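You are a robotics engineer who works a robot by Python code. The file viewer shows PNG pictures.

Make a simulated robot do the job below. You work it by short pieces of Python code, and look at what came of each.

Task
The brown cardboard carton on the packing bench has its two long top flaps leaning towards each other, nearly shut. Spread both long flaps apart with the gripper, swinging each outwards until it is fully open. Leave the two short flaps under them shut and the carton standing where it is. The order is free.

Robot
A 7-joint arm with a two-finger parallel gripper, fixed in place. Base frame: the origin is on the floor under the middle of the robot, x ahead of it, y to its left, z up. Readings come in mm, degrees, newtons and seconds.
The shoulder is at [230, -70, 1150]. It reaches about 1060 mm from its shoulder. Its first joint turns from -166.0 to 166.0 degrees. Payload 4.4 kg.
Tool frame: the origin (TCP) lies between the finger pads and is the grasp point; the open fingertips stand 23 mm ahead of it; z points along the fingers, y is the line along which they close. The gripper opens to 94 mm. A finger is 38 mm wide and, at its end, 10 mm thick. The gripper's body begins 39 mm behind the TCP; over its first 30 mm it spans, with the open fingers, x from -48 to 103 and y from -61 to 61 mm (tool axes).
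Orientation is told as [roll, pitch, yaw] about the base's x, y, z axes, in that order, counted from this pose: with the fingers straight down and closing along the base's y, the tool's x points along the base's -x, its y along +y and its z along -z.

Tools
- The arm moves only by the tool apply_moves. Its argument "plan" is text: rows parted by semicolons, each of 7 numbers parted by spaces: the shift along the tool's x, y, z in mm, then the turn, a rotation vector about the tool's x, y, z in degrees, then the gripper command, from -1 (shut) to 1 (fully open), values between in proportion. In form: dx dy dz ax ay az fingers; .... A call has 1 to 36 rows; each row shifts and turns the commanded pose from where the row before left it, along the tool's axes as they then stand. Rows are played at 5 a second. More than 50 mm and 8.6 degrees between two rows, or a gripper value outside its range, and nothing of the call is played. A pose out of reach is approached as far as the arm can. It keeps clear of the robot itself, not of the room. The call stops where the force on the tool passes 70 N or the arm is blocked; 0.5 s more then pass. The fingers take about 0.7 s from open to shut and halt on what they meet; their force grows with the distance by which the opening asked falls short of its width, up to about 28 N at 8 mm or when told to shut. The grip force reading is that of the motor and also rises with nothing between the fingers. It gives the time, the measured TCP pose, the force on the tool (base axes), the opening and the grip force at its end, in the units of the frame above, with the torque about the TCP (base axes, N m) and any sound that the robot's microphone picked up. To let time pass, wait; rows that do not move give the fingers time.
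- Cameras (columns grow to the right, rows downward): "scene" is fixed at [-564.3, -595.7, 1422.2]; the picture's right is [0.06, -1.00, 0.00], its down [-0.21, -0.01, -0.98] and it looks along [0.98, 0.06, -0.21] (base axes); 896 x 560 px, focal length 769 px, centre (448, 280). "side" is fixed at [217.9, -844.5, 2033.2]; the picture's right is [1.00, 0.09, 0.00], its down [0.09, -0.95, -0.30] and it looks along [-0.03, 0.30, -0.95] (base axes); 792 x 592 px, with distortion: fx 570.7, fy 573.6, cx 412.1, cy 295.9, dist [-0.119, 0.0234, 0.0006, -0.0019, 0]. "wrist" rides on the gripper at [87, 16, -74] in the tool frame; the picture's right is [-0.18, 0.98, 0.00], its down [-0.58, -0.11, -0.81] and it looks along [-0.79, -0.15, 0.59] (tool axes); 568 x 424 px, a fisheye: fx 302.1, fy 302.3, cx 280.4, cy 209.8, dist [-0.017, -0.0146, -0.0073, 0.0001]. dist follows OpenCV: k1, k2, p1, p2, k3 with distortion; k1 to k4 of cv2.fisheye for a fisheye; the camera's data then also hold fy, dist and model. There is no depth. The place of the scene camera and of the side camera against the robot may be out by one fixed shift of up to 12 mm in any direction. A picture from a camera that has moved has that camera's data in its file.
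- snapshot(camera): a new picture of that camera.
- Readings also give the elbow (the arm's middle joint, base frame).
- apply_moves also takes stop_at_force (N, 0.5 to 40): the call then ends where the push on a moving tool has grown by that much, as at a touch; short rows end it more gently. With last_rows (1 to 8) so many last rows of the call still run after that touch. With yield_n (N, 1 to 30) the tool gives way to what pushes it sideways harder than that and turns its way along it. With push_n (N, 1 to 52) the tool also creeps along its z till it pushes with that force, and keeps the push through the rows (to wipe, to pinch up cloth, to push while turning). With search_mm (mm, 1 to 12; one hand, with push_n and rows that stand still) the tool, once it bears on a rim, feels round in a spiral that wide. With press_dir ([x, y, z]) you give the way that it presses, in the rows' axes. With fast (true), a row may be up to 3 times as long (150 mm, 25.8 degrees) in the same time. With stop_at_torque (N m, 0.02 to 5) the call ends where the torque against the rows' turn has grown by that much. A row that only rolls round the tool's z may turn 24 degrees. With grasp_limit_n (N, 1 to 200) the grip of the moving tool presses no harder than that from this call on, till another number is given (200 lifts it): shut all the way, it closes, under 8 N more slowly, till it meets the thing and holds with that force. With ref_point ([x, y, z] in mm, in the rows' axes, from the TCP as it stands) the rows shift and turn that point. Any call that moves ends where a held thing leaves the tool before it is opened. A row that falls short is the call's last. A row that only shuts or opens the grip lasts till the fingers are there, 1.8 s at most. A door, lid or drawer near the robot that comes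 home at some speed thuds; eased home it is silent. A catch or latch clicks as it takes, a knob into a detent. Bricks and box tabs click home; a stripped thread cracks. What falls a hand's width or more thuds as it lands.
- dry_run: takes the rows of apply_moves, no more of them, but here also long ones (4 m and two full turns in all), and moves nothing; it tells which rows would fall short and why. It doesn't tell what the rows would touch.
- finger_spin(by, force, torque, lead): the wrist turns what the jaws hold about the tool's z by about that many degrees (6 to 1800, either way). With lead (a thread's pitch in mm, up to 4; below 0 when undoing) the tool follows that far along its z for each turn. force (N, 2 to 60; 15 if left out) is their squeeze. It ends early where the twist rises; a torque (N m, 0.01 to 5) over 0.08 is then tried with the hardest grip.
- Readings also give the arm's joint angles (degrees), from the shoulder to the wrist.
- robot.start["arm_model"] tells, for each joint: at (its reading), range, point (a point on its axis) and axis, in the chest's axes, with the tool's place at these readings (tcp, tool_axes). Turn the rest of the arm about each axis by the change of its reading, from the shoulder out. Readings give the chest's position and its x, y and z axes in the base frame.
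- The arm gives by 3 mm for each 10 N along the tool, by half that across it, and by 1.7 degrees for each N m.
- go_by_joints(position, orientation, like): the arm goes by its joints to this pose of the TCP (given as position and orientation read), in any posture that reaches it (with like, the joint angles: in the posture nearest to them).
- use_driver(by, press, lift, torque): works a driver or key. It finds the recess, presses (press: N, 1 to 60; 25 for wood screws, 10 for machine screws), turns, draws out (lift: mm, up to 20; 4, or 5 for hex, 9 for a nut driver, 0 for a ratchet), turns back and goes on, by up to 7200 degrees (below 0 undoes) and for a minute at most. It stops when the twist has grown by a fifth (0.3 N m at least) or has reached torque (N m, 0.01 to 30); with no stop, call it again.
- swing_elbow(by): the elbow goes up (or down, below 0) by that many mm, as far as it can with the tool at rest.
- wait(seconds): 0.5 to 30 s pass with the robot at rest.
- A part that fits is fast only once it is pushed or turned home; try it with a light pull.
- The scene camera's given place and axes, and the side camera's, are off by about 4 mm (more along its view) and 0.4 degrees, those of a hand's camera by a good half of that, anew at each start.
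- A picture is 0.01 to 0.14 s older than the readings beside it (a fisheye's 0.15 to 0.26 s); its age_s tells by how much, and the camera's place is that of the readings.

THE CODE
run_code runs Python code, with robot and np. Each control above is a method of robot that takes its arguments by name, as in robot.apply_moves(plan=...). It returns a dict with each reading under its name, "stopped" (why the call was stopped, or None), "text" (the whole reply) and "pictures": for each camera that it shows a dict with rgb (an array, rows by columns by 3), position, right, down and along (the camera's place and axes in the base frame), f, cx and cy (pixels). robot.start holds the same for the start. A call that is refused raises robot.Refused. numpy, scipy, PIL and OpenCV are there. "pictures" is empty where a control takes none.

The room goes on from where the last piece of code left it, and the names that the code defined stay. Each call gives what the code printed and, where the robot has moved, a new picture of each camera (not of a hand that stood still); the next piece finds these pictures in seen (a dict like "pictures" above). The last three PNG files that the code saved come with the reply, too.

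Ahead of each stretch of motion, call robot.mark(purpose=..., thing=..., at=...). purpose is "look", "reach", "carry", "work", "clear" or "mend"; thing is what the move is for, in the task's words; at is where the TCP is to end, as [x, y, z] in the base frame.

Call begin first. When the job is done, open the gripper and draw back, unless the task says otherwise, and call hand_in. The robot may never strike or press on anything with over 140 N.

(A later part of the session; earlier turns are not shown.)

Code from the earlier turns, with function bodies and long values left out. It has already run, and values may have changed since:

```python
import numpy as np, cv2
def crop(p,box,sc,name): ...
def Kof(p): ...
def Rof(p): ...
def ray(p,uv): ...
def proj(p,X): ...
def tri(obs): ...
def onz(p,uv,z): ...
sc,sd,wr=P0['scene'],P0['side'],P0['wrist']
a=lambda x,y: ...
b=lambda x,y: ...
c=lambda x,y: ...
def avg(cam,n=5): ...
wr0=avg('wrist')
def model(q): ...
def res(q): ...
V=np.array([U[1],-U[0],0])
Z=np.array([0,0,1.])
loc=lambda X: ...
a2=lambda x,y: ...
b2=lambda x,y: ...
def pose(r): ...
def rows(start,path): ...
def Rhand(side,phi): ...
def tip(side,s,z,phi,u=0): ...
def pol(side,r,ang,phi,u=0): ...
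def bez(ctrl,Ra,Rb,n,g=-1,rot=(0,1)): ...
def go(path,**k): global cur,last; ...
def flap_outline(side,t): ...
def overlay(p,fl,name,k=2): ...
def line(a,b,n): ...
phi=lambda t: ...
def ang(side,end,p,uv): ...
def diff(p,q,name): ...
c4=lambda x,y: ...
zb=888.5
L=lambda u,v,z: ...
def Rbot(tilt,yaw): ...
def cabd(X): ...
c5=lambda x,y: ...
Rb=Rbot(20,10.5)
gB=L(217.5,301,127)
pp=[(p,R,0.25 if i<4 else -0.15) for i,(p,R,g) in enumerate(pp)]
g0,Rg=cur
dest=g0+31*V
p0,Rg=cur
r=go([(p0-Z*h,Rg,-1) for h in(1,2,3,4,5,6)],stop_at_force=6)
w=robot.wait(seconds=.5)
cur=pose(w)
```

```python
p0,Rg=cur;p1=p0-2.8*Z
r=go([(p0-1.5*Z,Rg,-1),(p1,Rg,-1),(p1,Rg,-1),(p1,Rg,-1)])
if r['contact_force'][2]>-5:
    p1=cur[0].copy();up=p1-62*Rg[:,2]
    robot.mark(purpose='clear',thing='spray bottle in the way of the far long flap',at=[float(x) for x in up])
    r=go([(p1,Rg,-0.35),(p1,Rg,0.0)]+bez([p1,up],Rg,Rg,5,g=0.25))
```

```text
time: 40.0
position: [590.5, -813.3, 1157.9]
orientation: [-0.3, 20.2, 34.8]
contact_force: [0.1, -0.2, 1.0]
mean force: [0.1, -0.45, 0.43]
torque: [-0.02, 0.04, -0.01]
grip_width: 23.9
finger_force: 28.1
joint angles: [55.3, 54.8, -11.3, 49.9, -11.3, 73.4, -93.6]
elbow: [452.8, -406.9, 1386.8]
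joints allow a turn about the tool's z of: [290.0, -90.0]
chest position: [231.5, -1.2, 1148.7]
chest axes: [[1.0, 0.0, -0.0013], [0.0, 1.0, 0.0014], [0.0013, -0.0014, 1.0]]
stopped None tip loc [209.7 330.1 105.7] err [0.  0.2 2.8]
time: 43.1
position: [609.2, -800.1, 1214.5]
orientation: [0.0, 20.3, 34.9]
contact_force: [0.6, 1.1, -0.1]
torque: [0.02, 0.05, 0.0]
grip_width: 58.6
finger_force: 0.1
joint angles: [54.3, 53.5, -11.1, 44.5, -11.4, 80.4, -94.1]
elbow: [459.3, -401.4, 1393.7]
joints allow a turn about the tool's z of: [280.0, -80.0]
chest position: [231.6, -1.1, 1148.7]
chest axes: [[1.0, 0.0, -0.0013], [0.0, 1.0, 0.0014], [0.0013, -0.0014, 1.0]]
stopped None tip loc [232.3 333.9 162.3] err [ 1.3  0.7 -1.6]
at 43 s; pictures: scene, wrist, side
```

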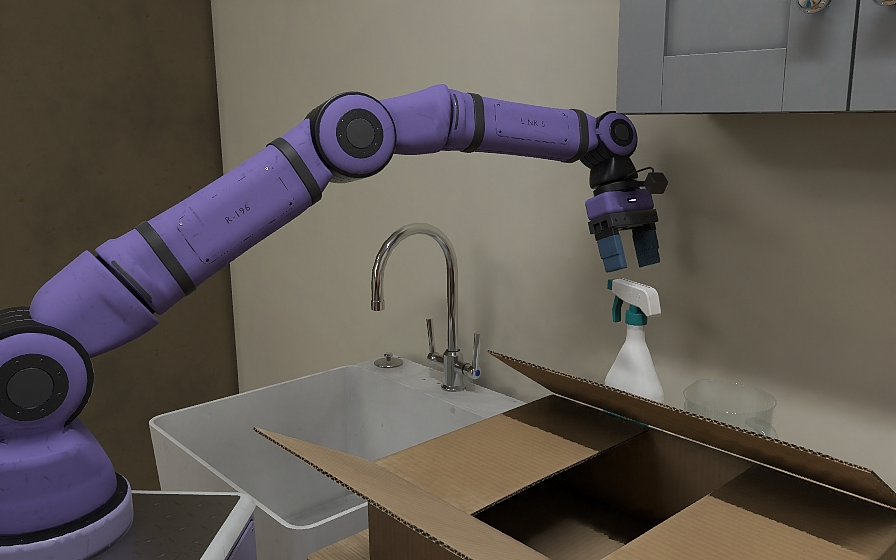

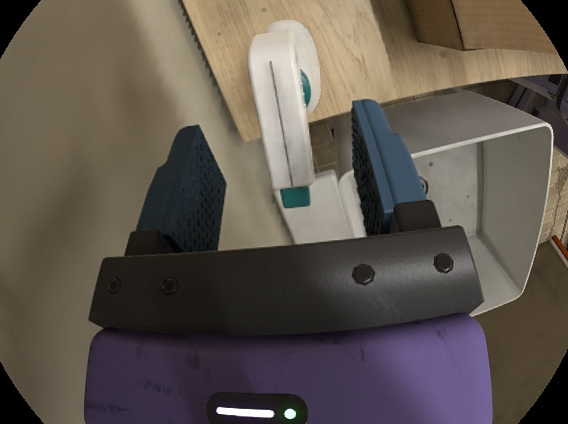

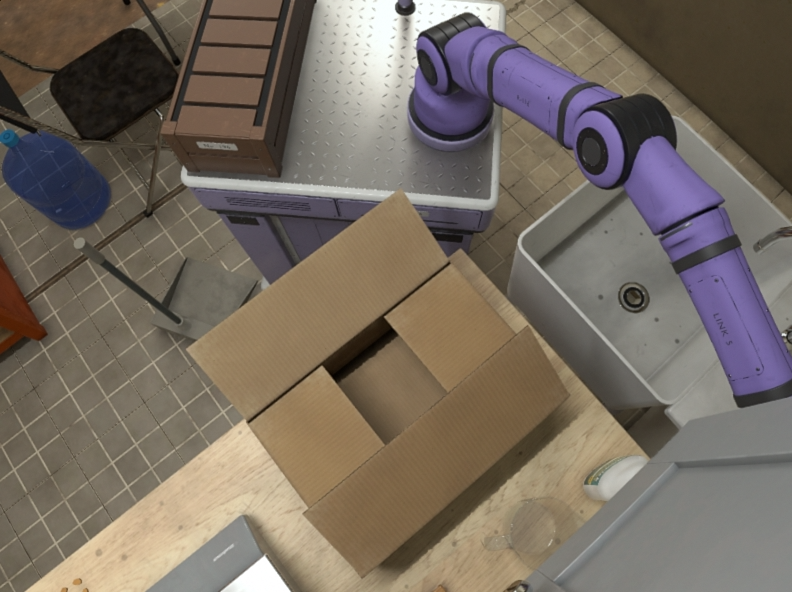

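```python
sc6=avg('scene');sd6=avg('side')
overlay(sc6,[(1,150),(1,130)],'a.png');overlay(wr0,[(1,150),(1,130)],'b.png',3)
crop(sd6,(330,520,540,592),7,'c.png')
print('orange',loc(onz(sd,(440,588),zb)),loc(onz(sd,(440,588),zb+100)),loc(onz(sd,(440,588),zb+200)))
DZ=6.;OFF=-5*V
sh=lambda t:(t[0]+OFF,t[1],t[2])
inB=sh(tip(1,-147,56,70))
pathB=bez([cur[0],L(240,90,200),L(0,-70,240),inB[0]],cur[1],inB[1],22,rot=(.1,.85))
for p,R,g in pathB:
    t=loc(p+23*R[:,2]);print(t,round(cabd(p-177*R[:,2])),'edge dist',round(min(np.hypot(*(loc(p+k*R[:,2])[1:]-[25,99])) for k in range(-39,24,2))))
print(max(np.linalg.norm(pathB[i+1][0]-pathB[i][0]) for i in range(len(pathB)-1)))
arcB=[sh(pol(1,np.interp(t,[23,64],[145,133]),t,70)) for t in np.arange(24,147,6)]
print(min(cabd(p-177*R[:,2]) for p,R,g in arcB))
print(robot.dry_run(plan=rows(cur,pathB[1::2]+arcB))['text'])
```

```text
orange [-157.7  280.2 -142.1] [-149.8  263.5  -42.1] [-141.9  246.8   57.9]
[232.  319.4 163.3] 106 edge dist 301
[230.7 299.9 164.7] 104 edge dist 283
[227.8 276.3 166.6] 101 edge dist 260
[222.8 249.6 168.7] 94 edge dist 235
[215.3 221.  171. ] 83 edge dist 209
[204.9 191.  173.4] 84 edge dist 182
[191.6 160.7 175.6] 100 edge dist 156
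[175.4 131.  177.3] 127 edge dist 132
[157.  102.8 178.2] 159 edge dist 111
[137.   76.8 177.9] 191 edge dist 94
[116.1  53.7 176.1] 221 edge dist 82
[ 95.2  34.  172.4] 247 edge dist 74
[ 75.2  18.2 166.7] 270 edge dist 68
[ 56.8   6.3 158.9] 289 edge dist 63
[ 40.8  -1.6 149. ] 304 edge dist 57
[ 27.6  -5.8 137.4] 315 edge dist 49
[ 17.3  -6.6 124.3] 324 edge dist 40
[  9.6  -5.1 110.3] 328 edge dist 32
[ 4.4 -1.7 96.1] 329 edge dist 27
[ 1.5  2.8 82.8] 329 edge dist 26
[ 0.3  7.5 71.1] 329 edge dist 26
[-0.  11.6 62. ] 329 edge dist 25
34.74407229999901
114.42894481457616
every row is in reach
at 43 s; pictures: scene, wrist, side, a.png, b.png, c.png
```

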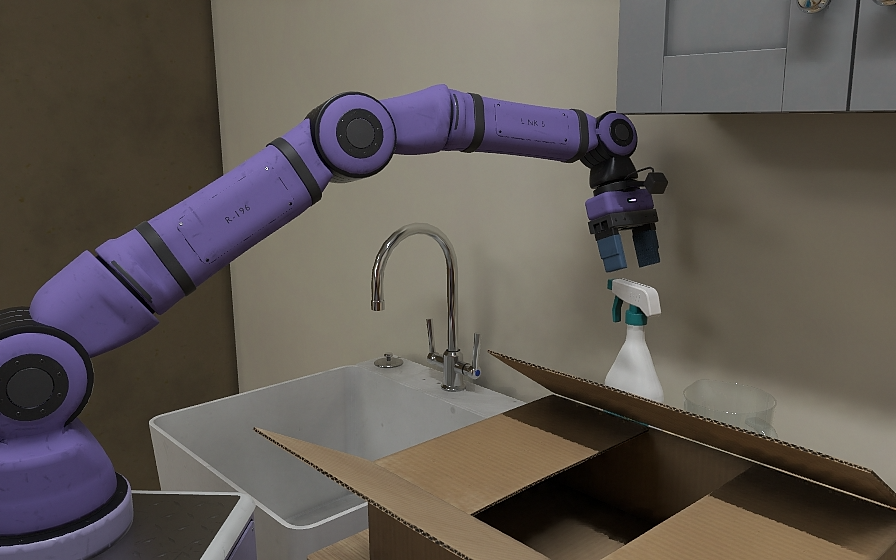

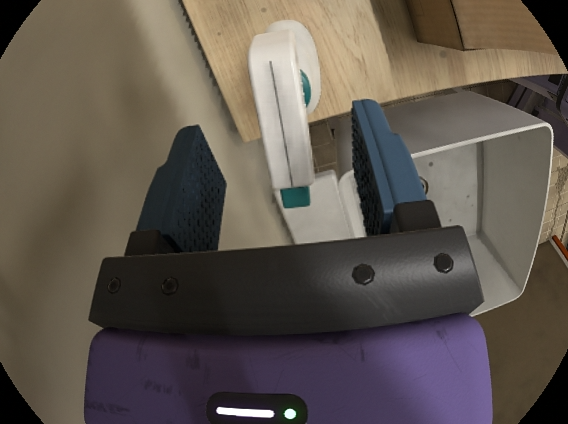

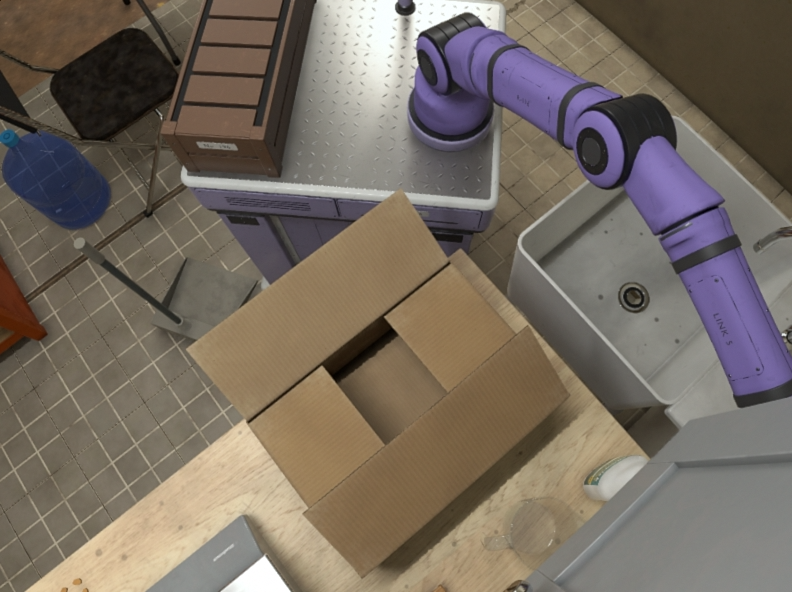

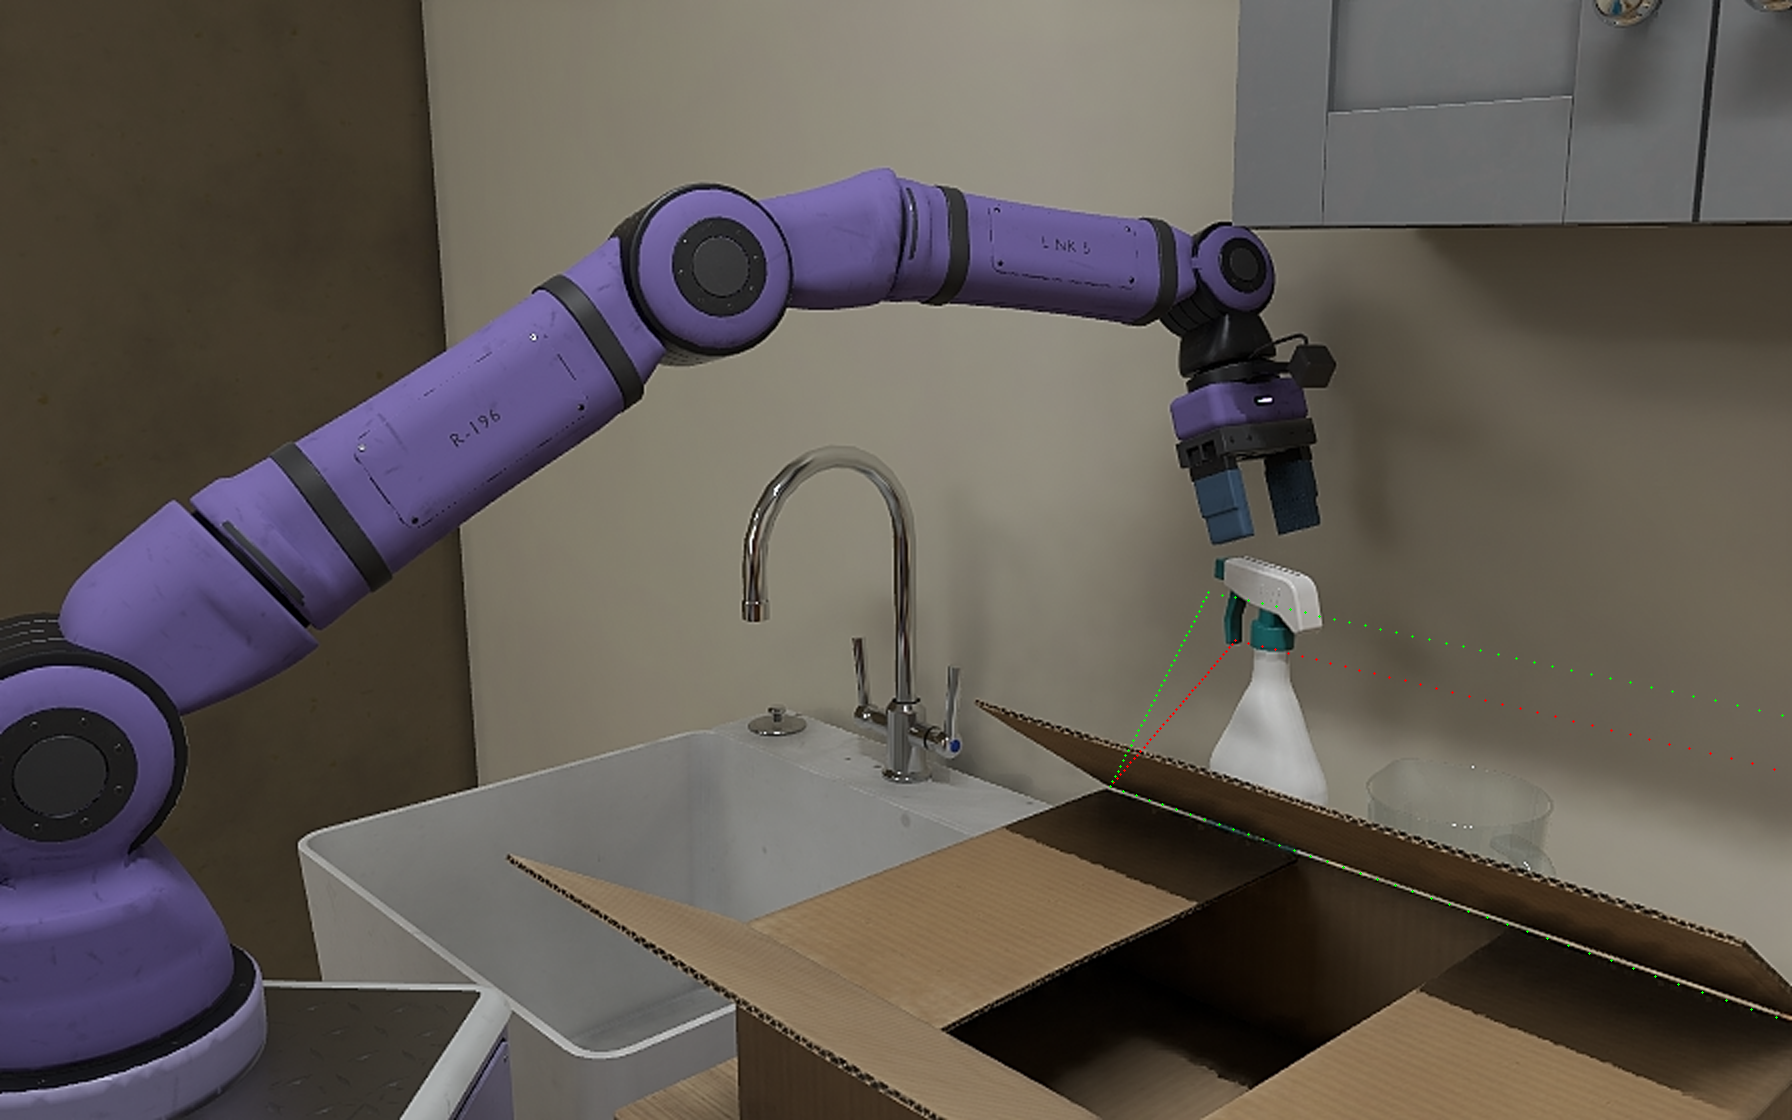

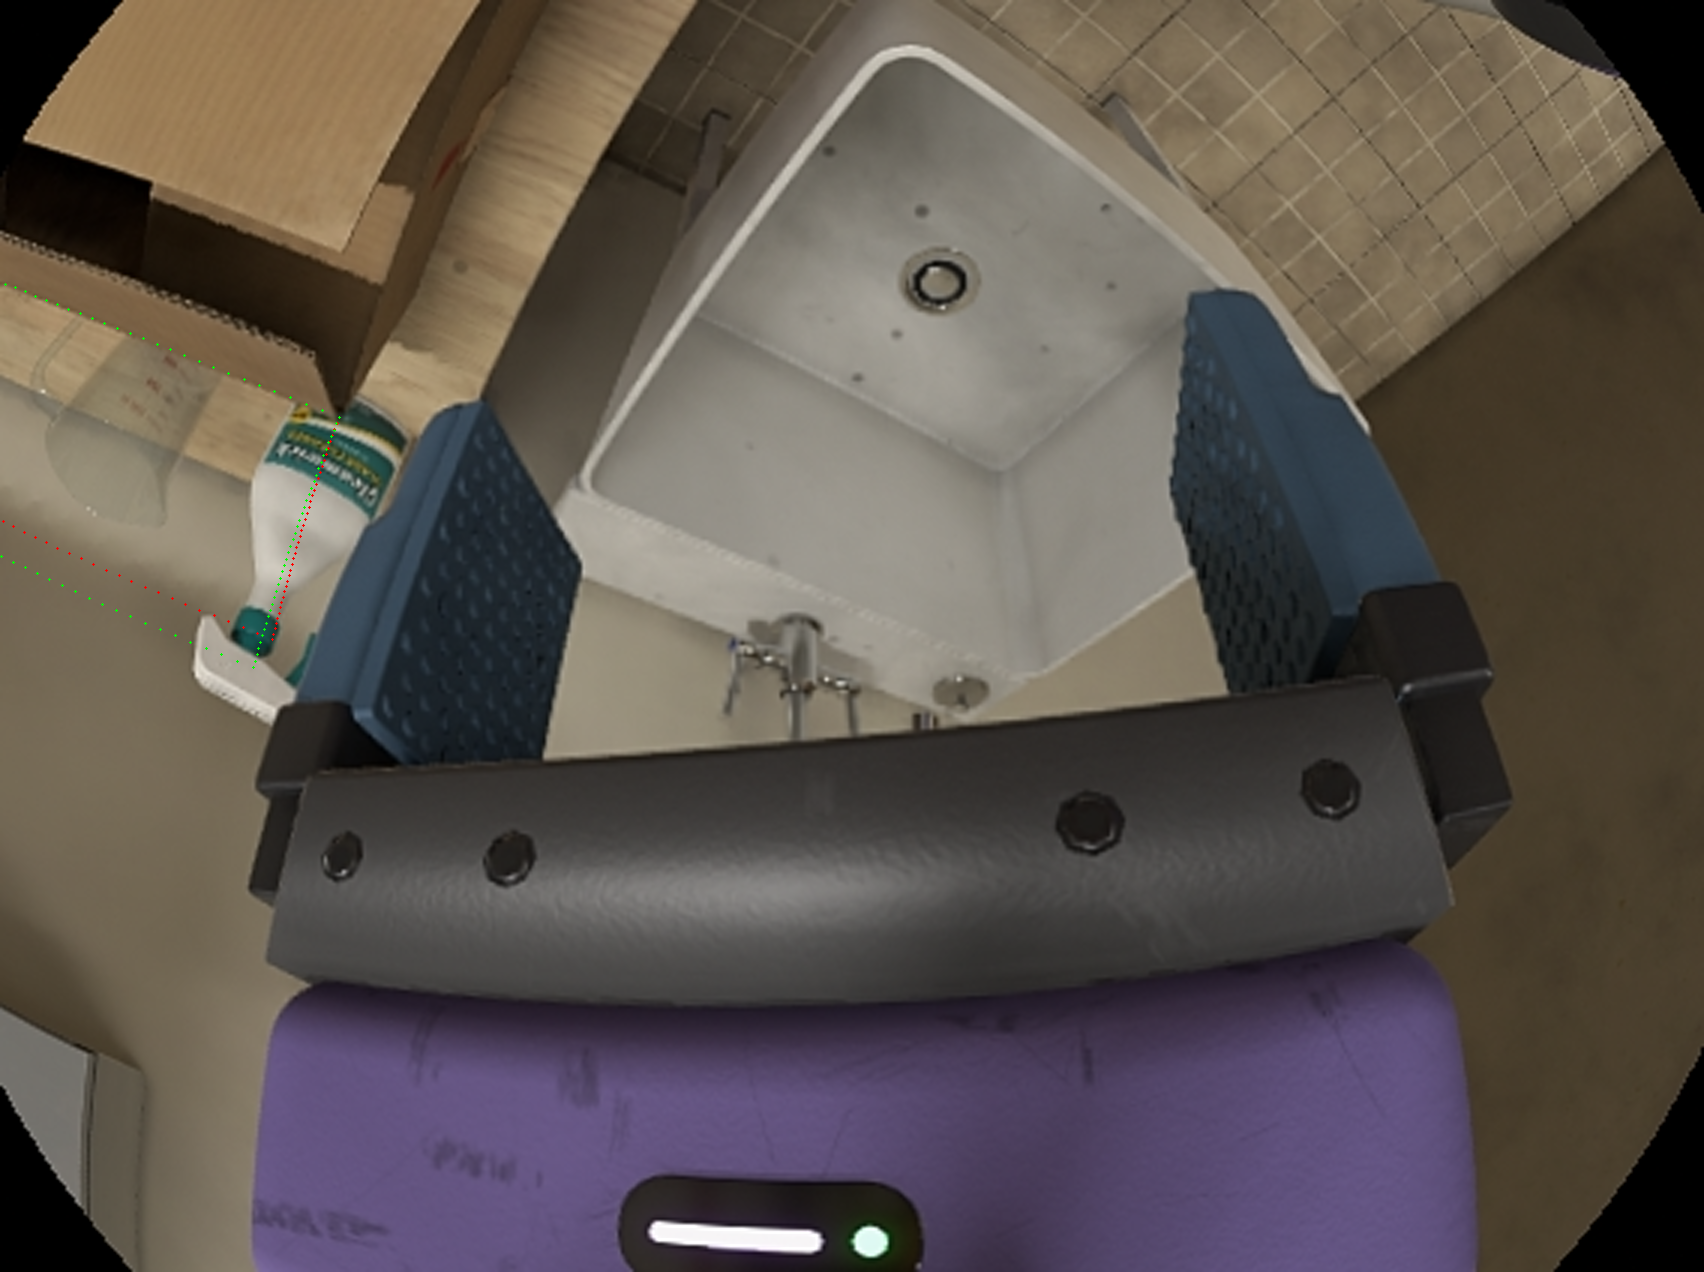

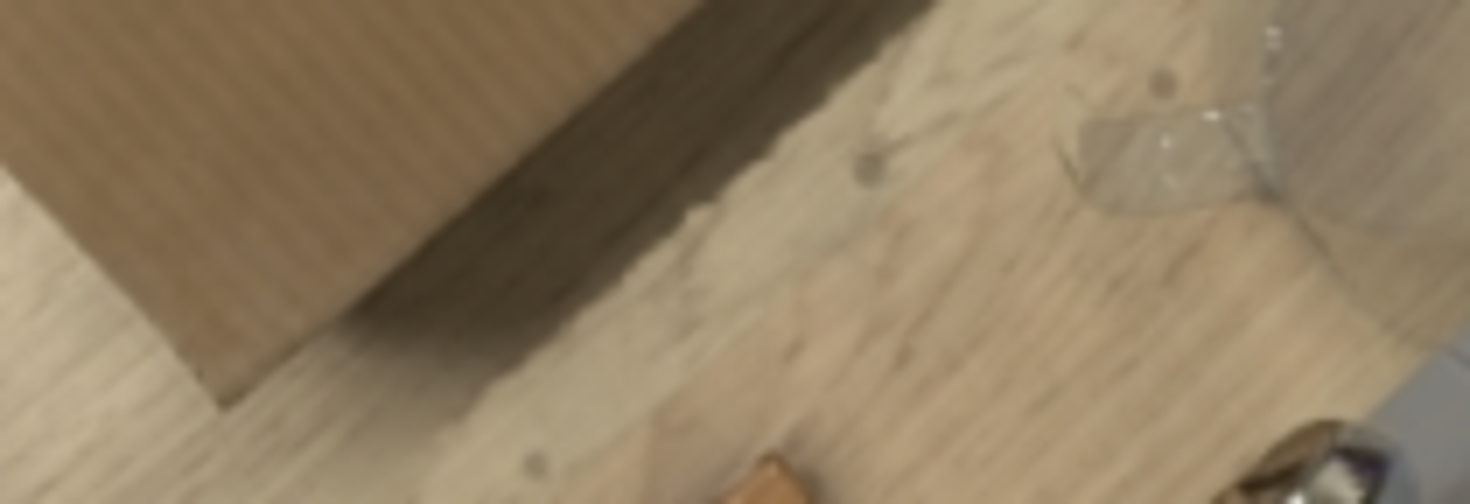

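```python
pathB=bez([cur[0],L(255,90,198),L(0,-72,236),inB[0]],cur[1],inB[1],20,rot=(.2,.85))
print(min(cabd(p-177*R[:,2]) for p,R,g in pathB))
robot.mark(purpose='reach',thing='far long flap of the carton',at=[float(x) for x in inB[0]])
r=go(pathB)
if r['stopped'] is None and np.linalg.norm(cur[0]-inB[0])<7 and np.linalg.norm(r['contact_force'])<3:
    arc=[sh(pol(1,np.interp(t,[23,64],[145,133]),t,70)) for t in np.arange(24,127,6)]
    robot.mark(purpose='work',thing='far long flap of the carton',at=[float(x) for x in arc[-1][0]])
    r=go(arc)
overlay(robot.snapshot(camera='scene')['pictures']['scene'],[(-1,150),(1,129)],'a.png')
```

```text
90.48953738135648
time: 47.6
position: [202.8, -735.7, 1112.5]
orientation: [-20.1, 0.0, 45.1]
contact_force: [-0.1, 0.8, -0.7]
torque: [-0.02, 0.0, 0.0]
grip_width: 0.0
finger_force: 22.3
joint angles: [98.6, 32.7, 2.8, 98.4, 23.1, 38.5, -158.3]
elbow: [190.1, -352.8, 1521.6]
joints allow a turn about the tool's z of: [360.0, -80.0]
chest position: [231.3, -0.9, 1150.2]
chest axes: [[1.0, 0.0, -0.0007], [0.0, 1.0, 0.0013], [0.0007, -0.0013, 1.0]]
stopped None tip loc [-0.9  9.7 60.3] err [-2.   0.8 -1.7]
time: 51.6
position: [365.2, -897.4, 1168.3]
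orientation: [-20.0, 0.0, 45.0]
contact_force: [1.4, -0.7, 0.6]
torque: [0.01, -0.01, 0.0]
grip_width: 0.0
finger_force: 22.4
joint angles: [82.8, 49.5, -1.1, 58.3, 15.7, 57.2, -135.2]
elbow: [278.3, -448.2, 1420.9]
joints allow a turn about the tool's z of: [330.0, -60.0]
chest position: [231.6, -1.2, 1150.2]
chest axes: [[1.0, 0.0, -0.0009], [0.0, 1.0, 0.0016], [0.0009, -0.0016, 1.0]]
stopped None tip loc [ -1.  238.8 116.1] err [ 0.7 -2.1  2.5]
at 52 s; pictures: scene, wrist, side, a.png
```

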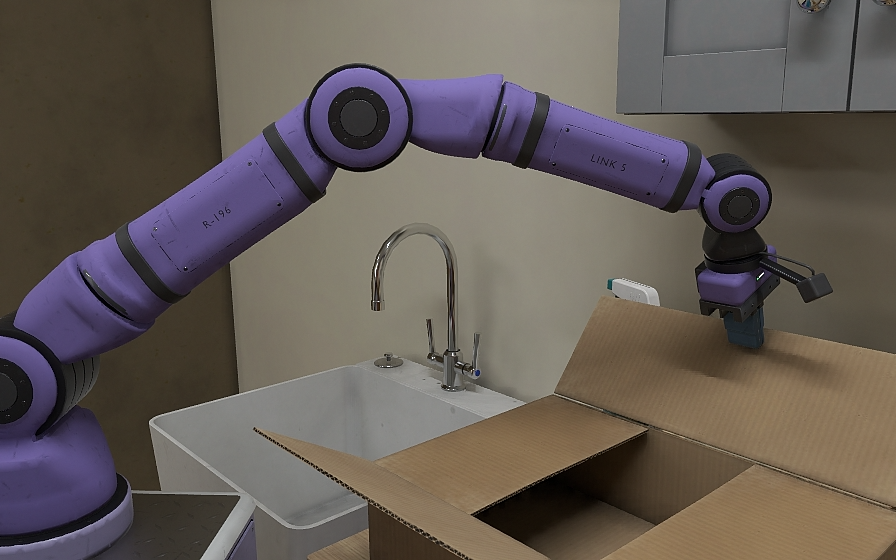

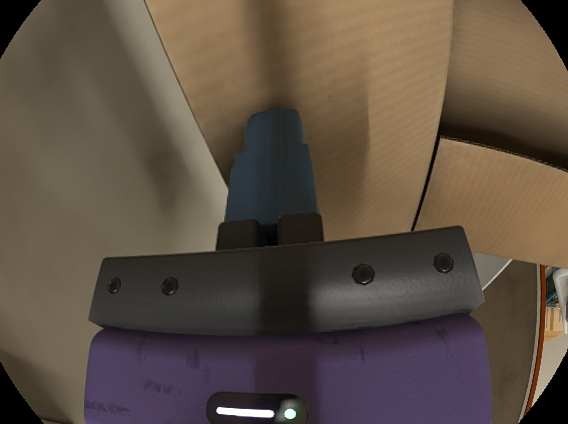

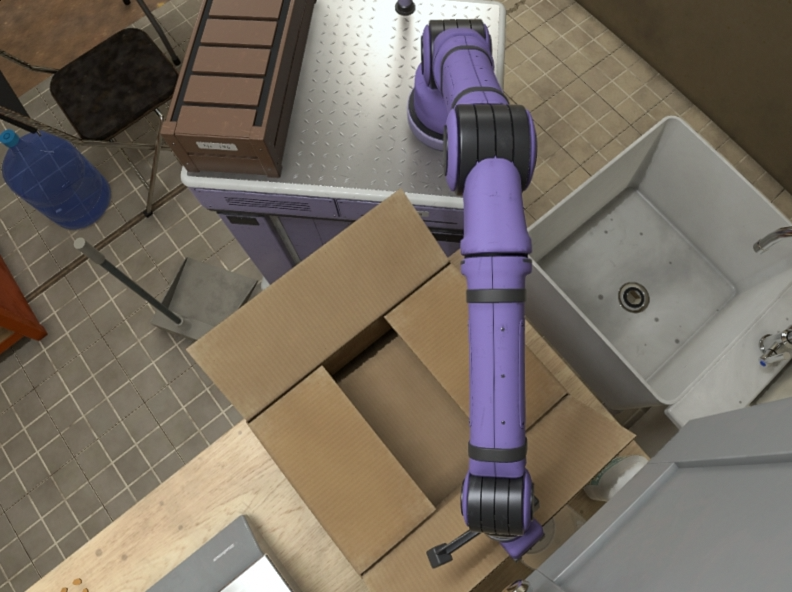

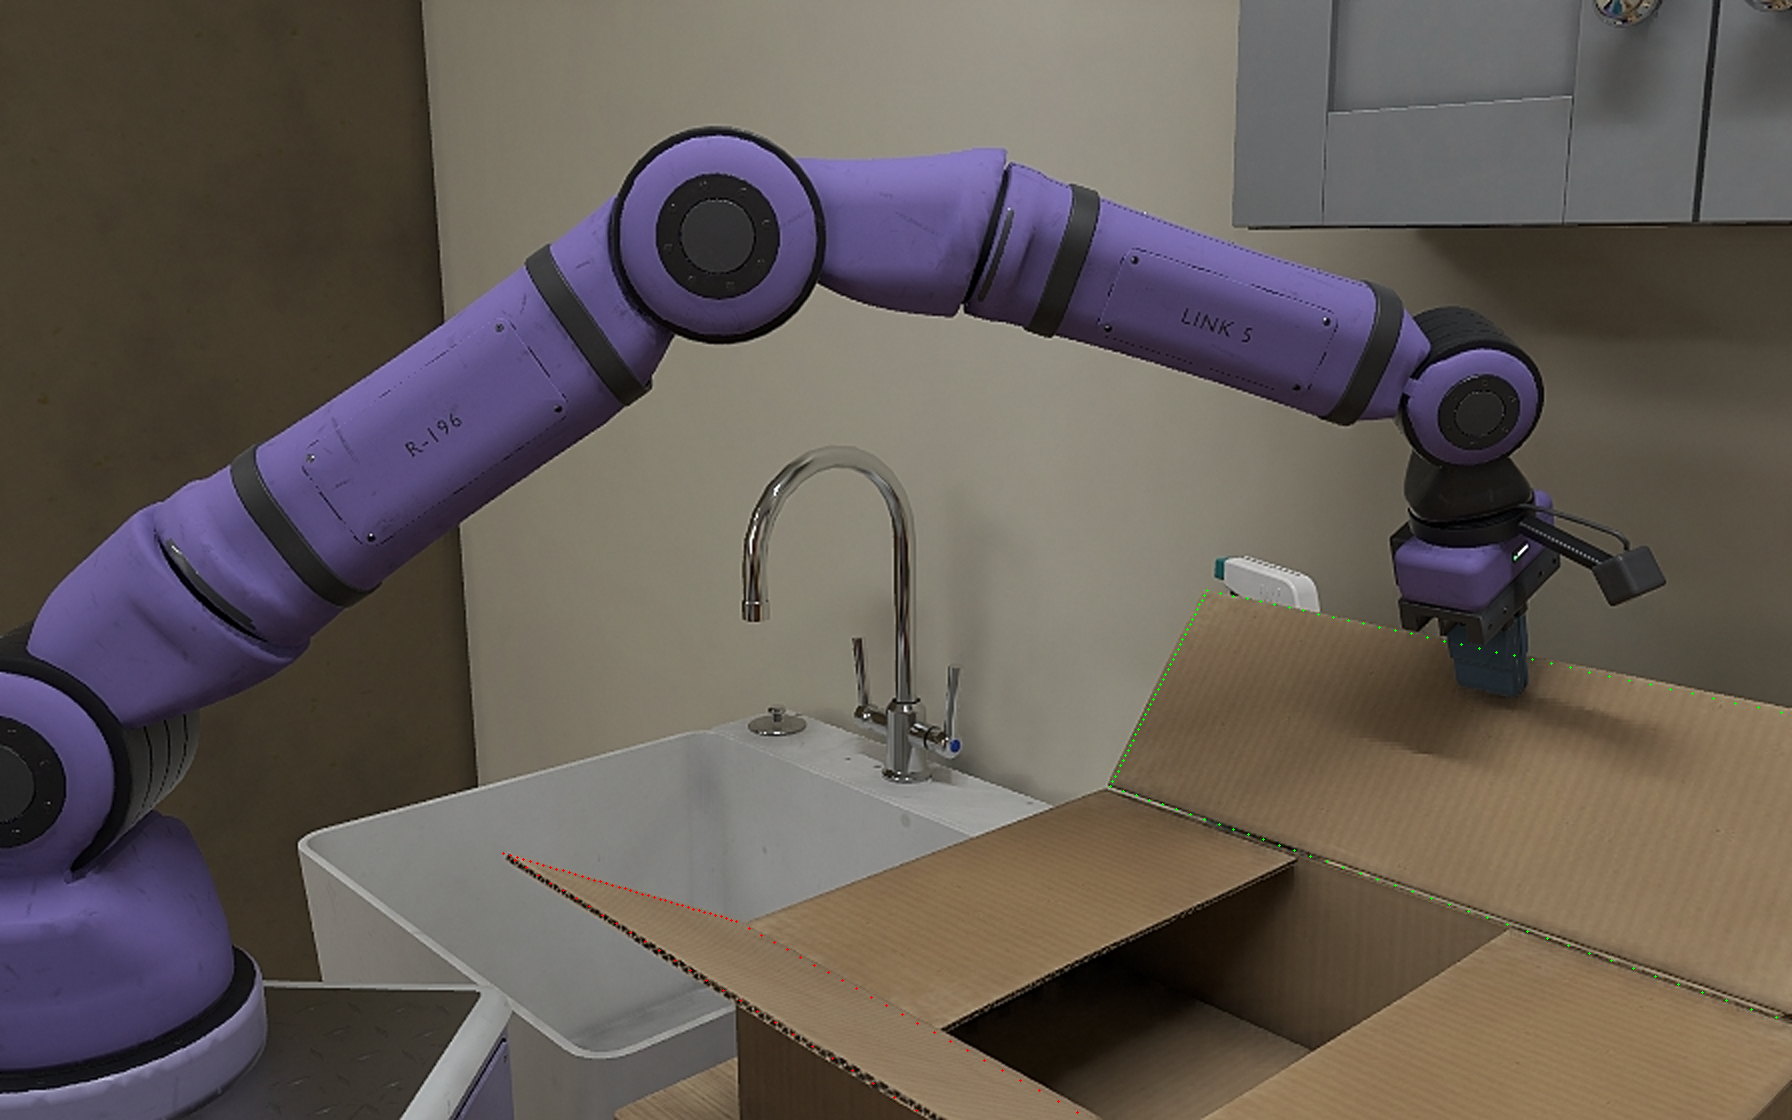

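```python
arc=[sh(pol(1,135,t,70)) for t in(130,134,138,141,143,144.5,146,147,148,149,150)]
robot.mark(purpose='work',thing='far long flap of the carton',at=[float(x) for x in arc[-1][0]])
r=go(arc,stop_at_force=2.0)
sc7=avg('scene');overlay(sc7,[(-1,150),(1,150)],'a.png');crop(avg('wrist'),(60,120,300,320),5,'b.png');crop(avg('side'),(560,400,700,520),8,'c.png')
```

```text
time: 54.9
position: [390.3, -920.2, 1127.2]
orientation: [-20.0, 0.0, 45.0]
contact_force: [0.3, -1.0, -0.2]
torque: [0.03, 0.0, 0.0]
grip_width: 0.0
finger_force: 21.4
joint angles: [81.4, 55.1, -1.0, 52.6, 15.3, 56.8, -133.5]
elbow: [291.4, -472.3, 1382.1]
joints allow a turn about the tool's z of: [320.0, -60.0]
chest position: [231.6, -1.2, 1150.2]
chest axes: [[1.0, 0.0, -0.0009], [0.0, 1.0, 0.0016], [0.0009, -0.0016, 1.0]]
stopped in row 11: the force on the tool changed by as much as was asked; the commanded pose now lies on the row's line, as far along as the tool got
stopped stopped in row 11: the force on the tool changed by as much as was asked; the commanded pose now lies on the row's line, as far along as the tool got tip loc [  0.6 272.7  75. ] err [-1.6  2.4  1.5]
at 55 s; pictures: scene, wrist, side, a.png, b.png, c.png
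```

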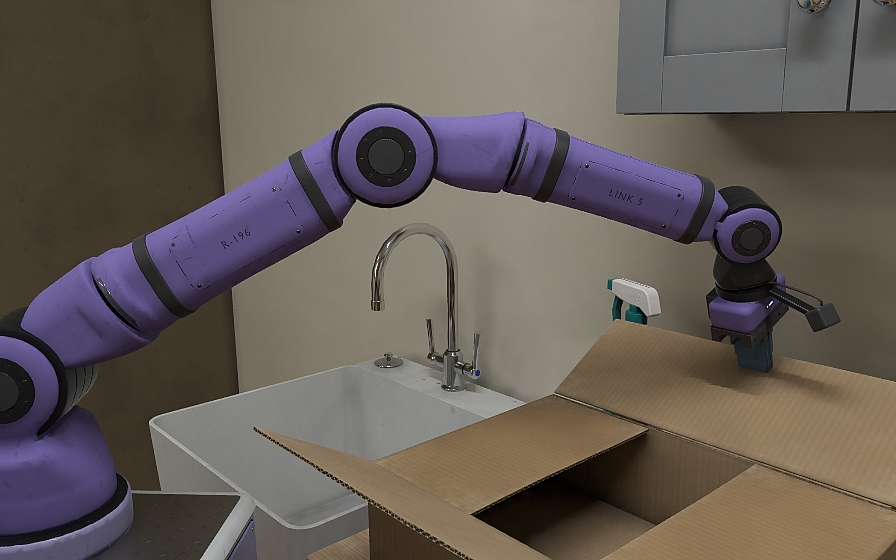

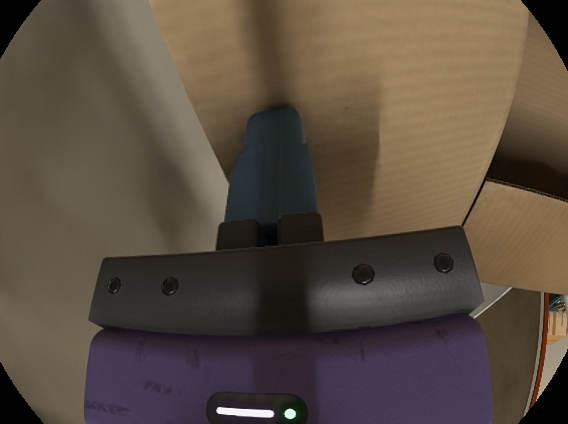

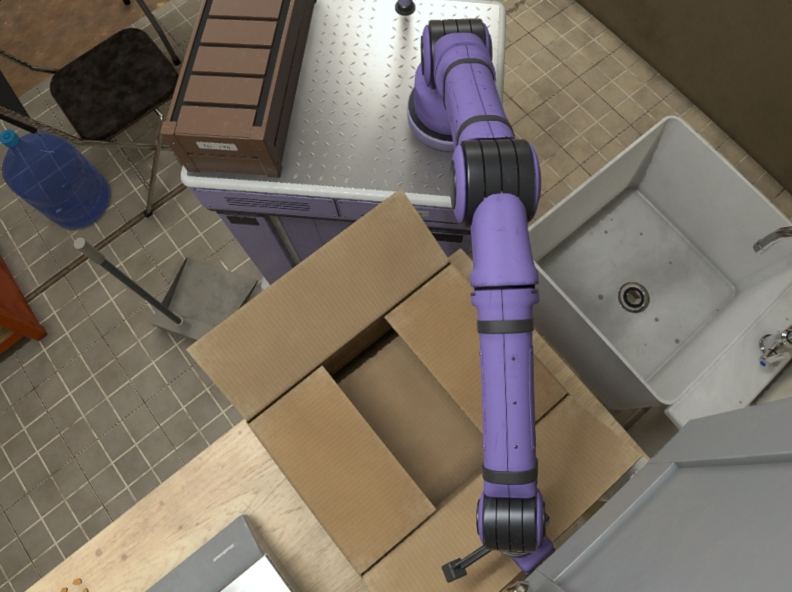

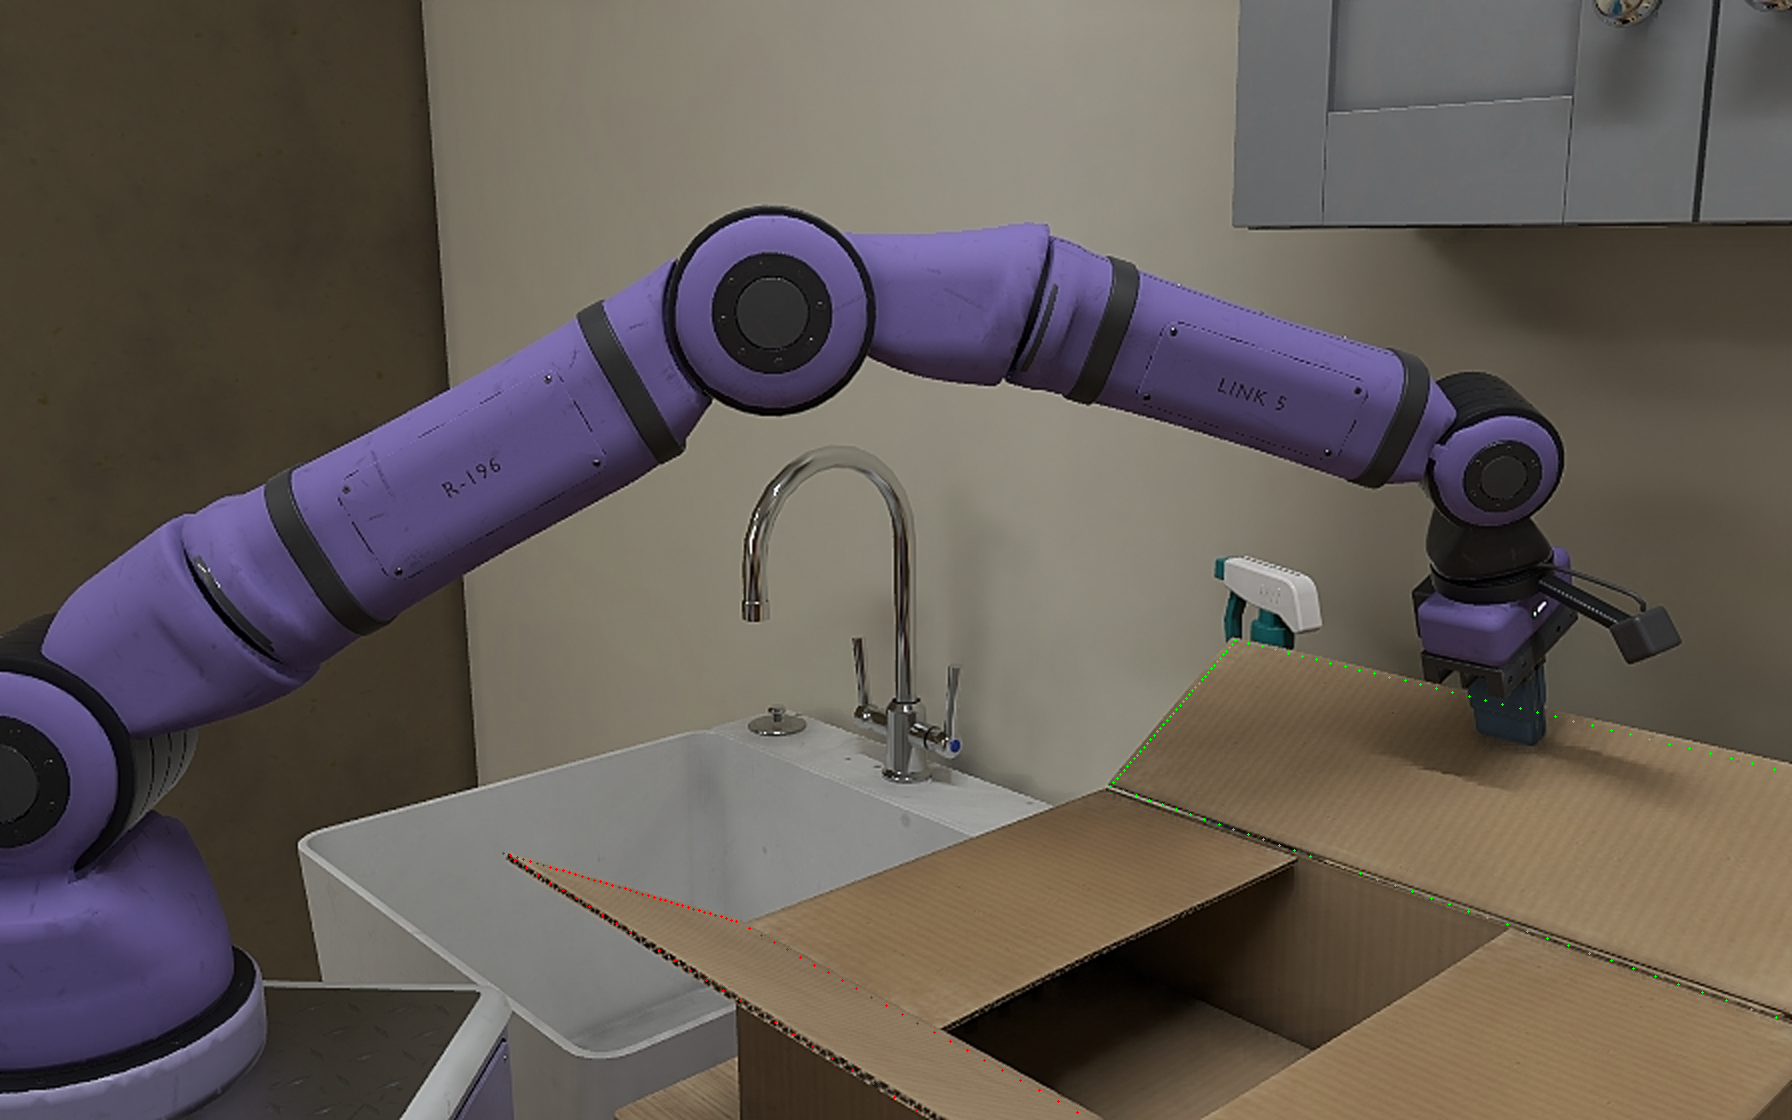

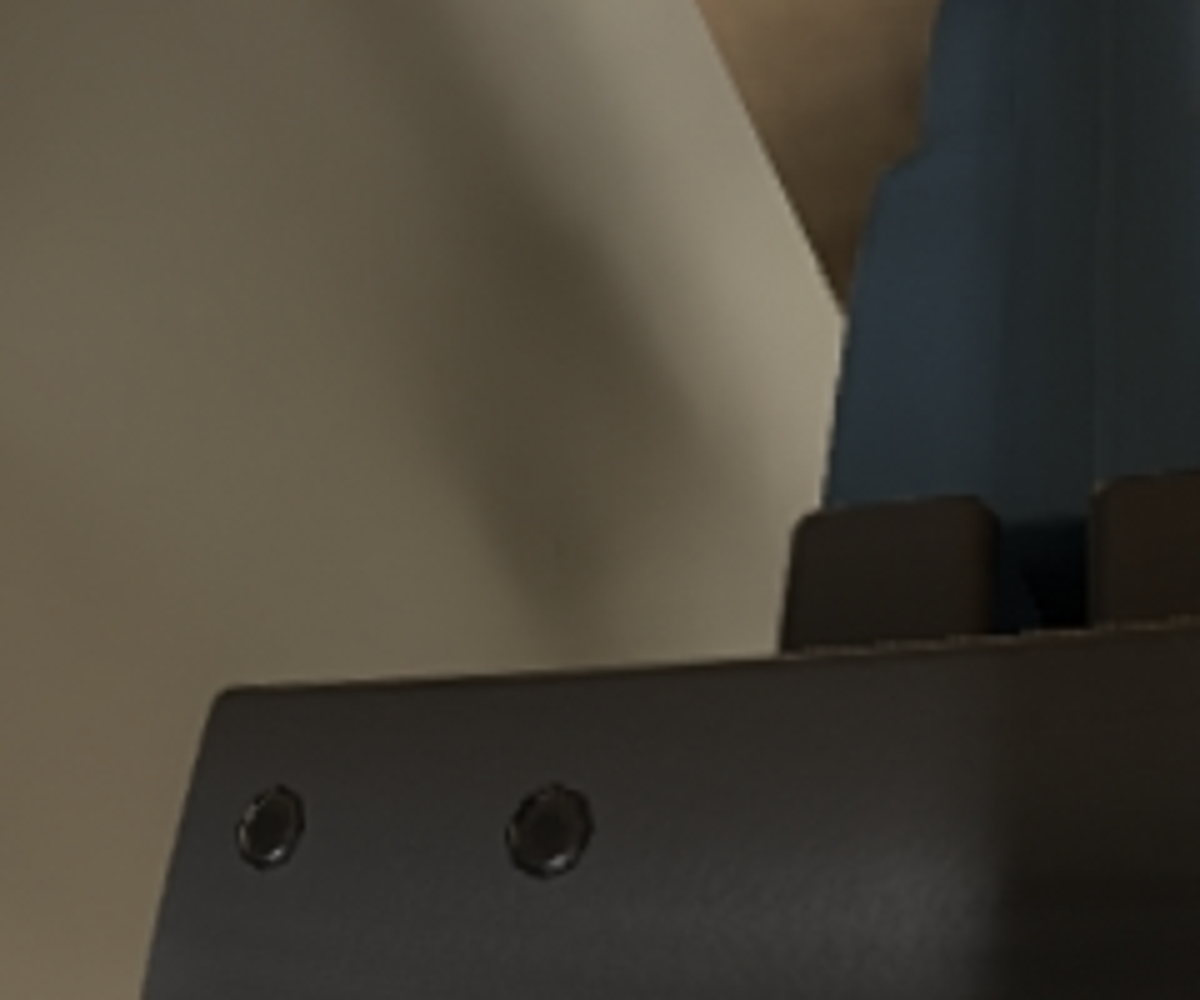

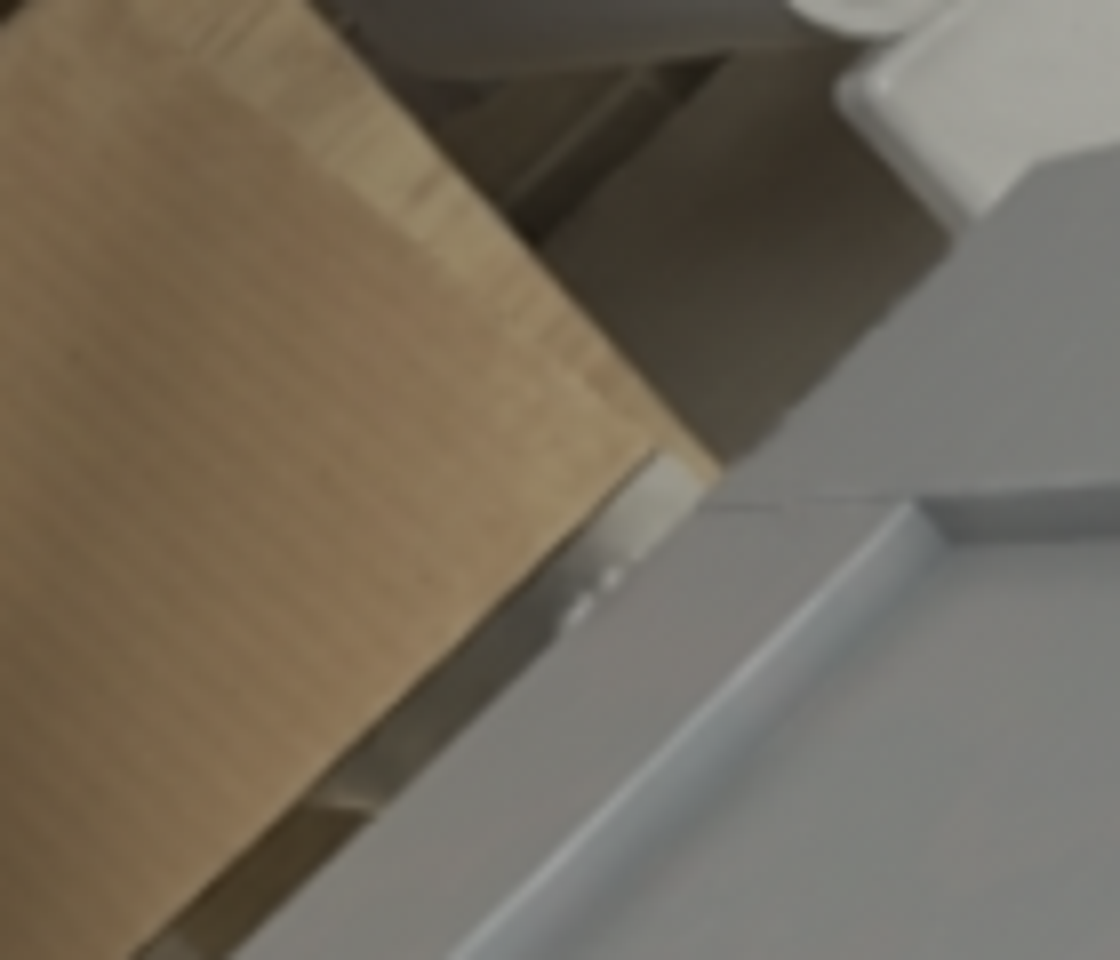

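```python
end=L(20,-10,270)
pp=bez([cur[0],L(0,205,180),end],cur[1],Rhand(1,88),12,rot=(.4,1))
pp=[(p,R,-1 if i<2 else 1) for i,(p,R,g) in enumerate(pp)]
m=min(cabd(p-177*R[:,2]) for p,R,g in pp);print(m);assert m>90
robot.mark(purpose='clear',thing='far long flap of the carton',at=[float(x) for x in end])
r=go(pp)
robot.wait(seconds=2)
sc8=avg('scene');sd8=avg('side');overlay(sc8,[(-1,150),(1,150)],'a.png');overlay(sd8,[(-1,150),(1,150)],'b.png')
```

```text
114.89063945661164
time: 57.6
position: [207.6, -711.5, 1302.5]
orientation: [-2.0, -0.4, 45.5]
contact_force: [0.3, -0.3, -0.2]
torque: [0.0, -0.02, 0.02]
grip_width: 93.7
finger_force: 0.0
joint angles: [88.3, 24.3, -6.3, 82.4, 4.6, 72.4, -140.7]
elbow: [230.7, -300.9, 1559.8]
joints allow a turn about the tool's z of: [350.0, -40.0]
chest position: [231.4, -0.8, 1150.2]
chest axes: [[1.0, 0.0, -0.0008], [0.0, 1.0, 0.0012], [0.0008, -0.0012, 1.0]]
stopped None tip loc [ 19.8 -11.1 248.9] err [-1.6  1.1  1.9]
at 60 s; pictures: scene, wrist, side, a.png, b.png
```

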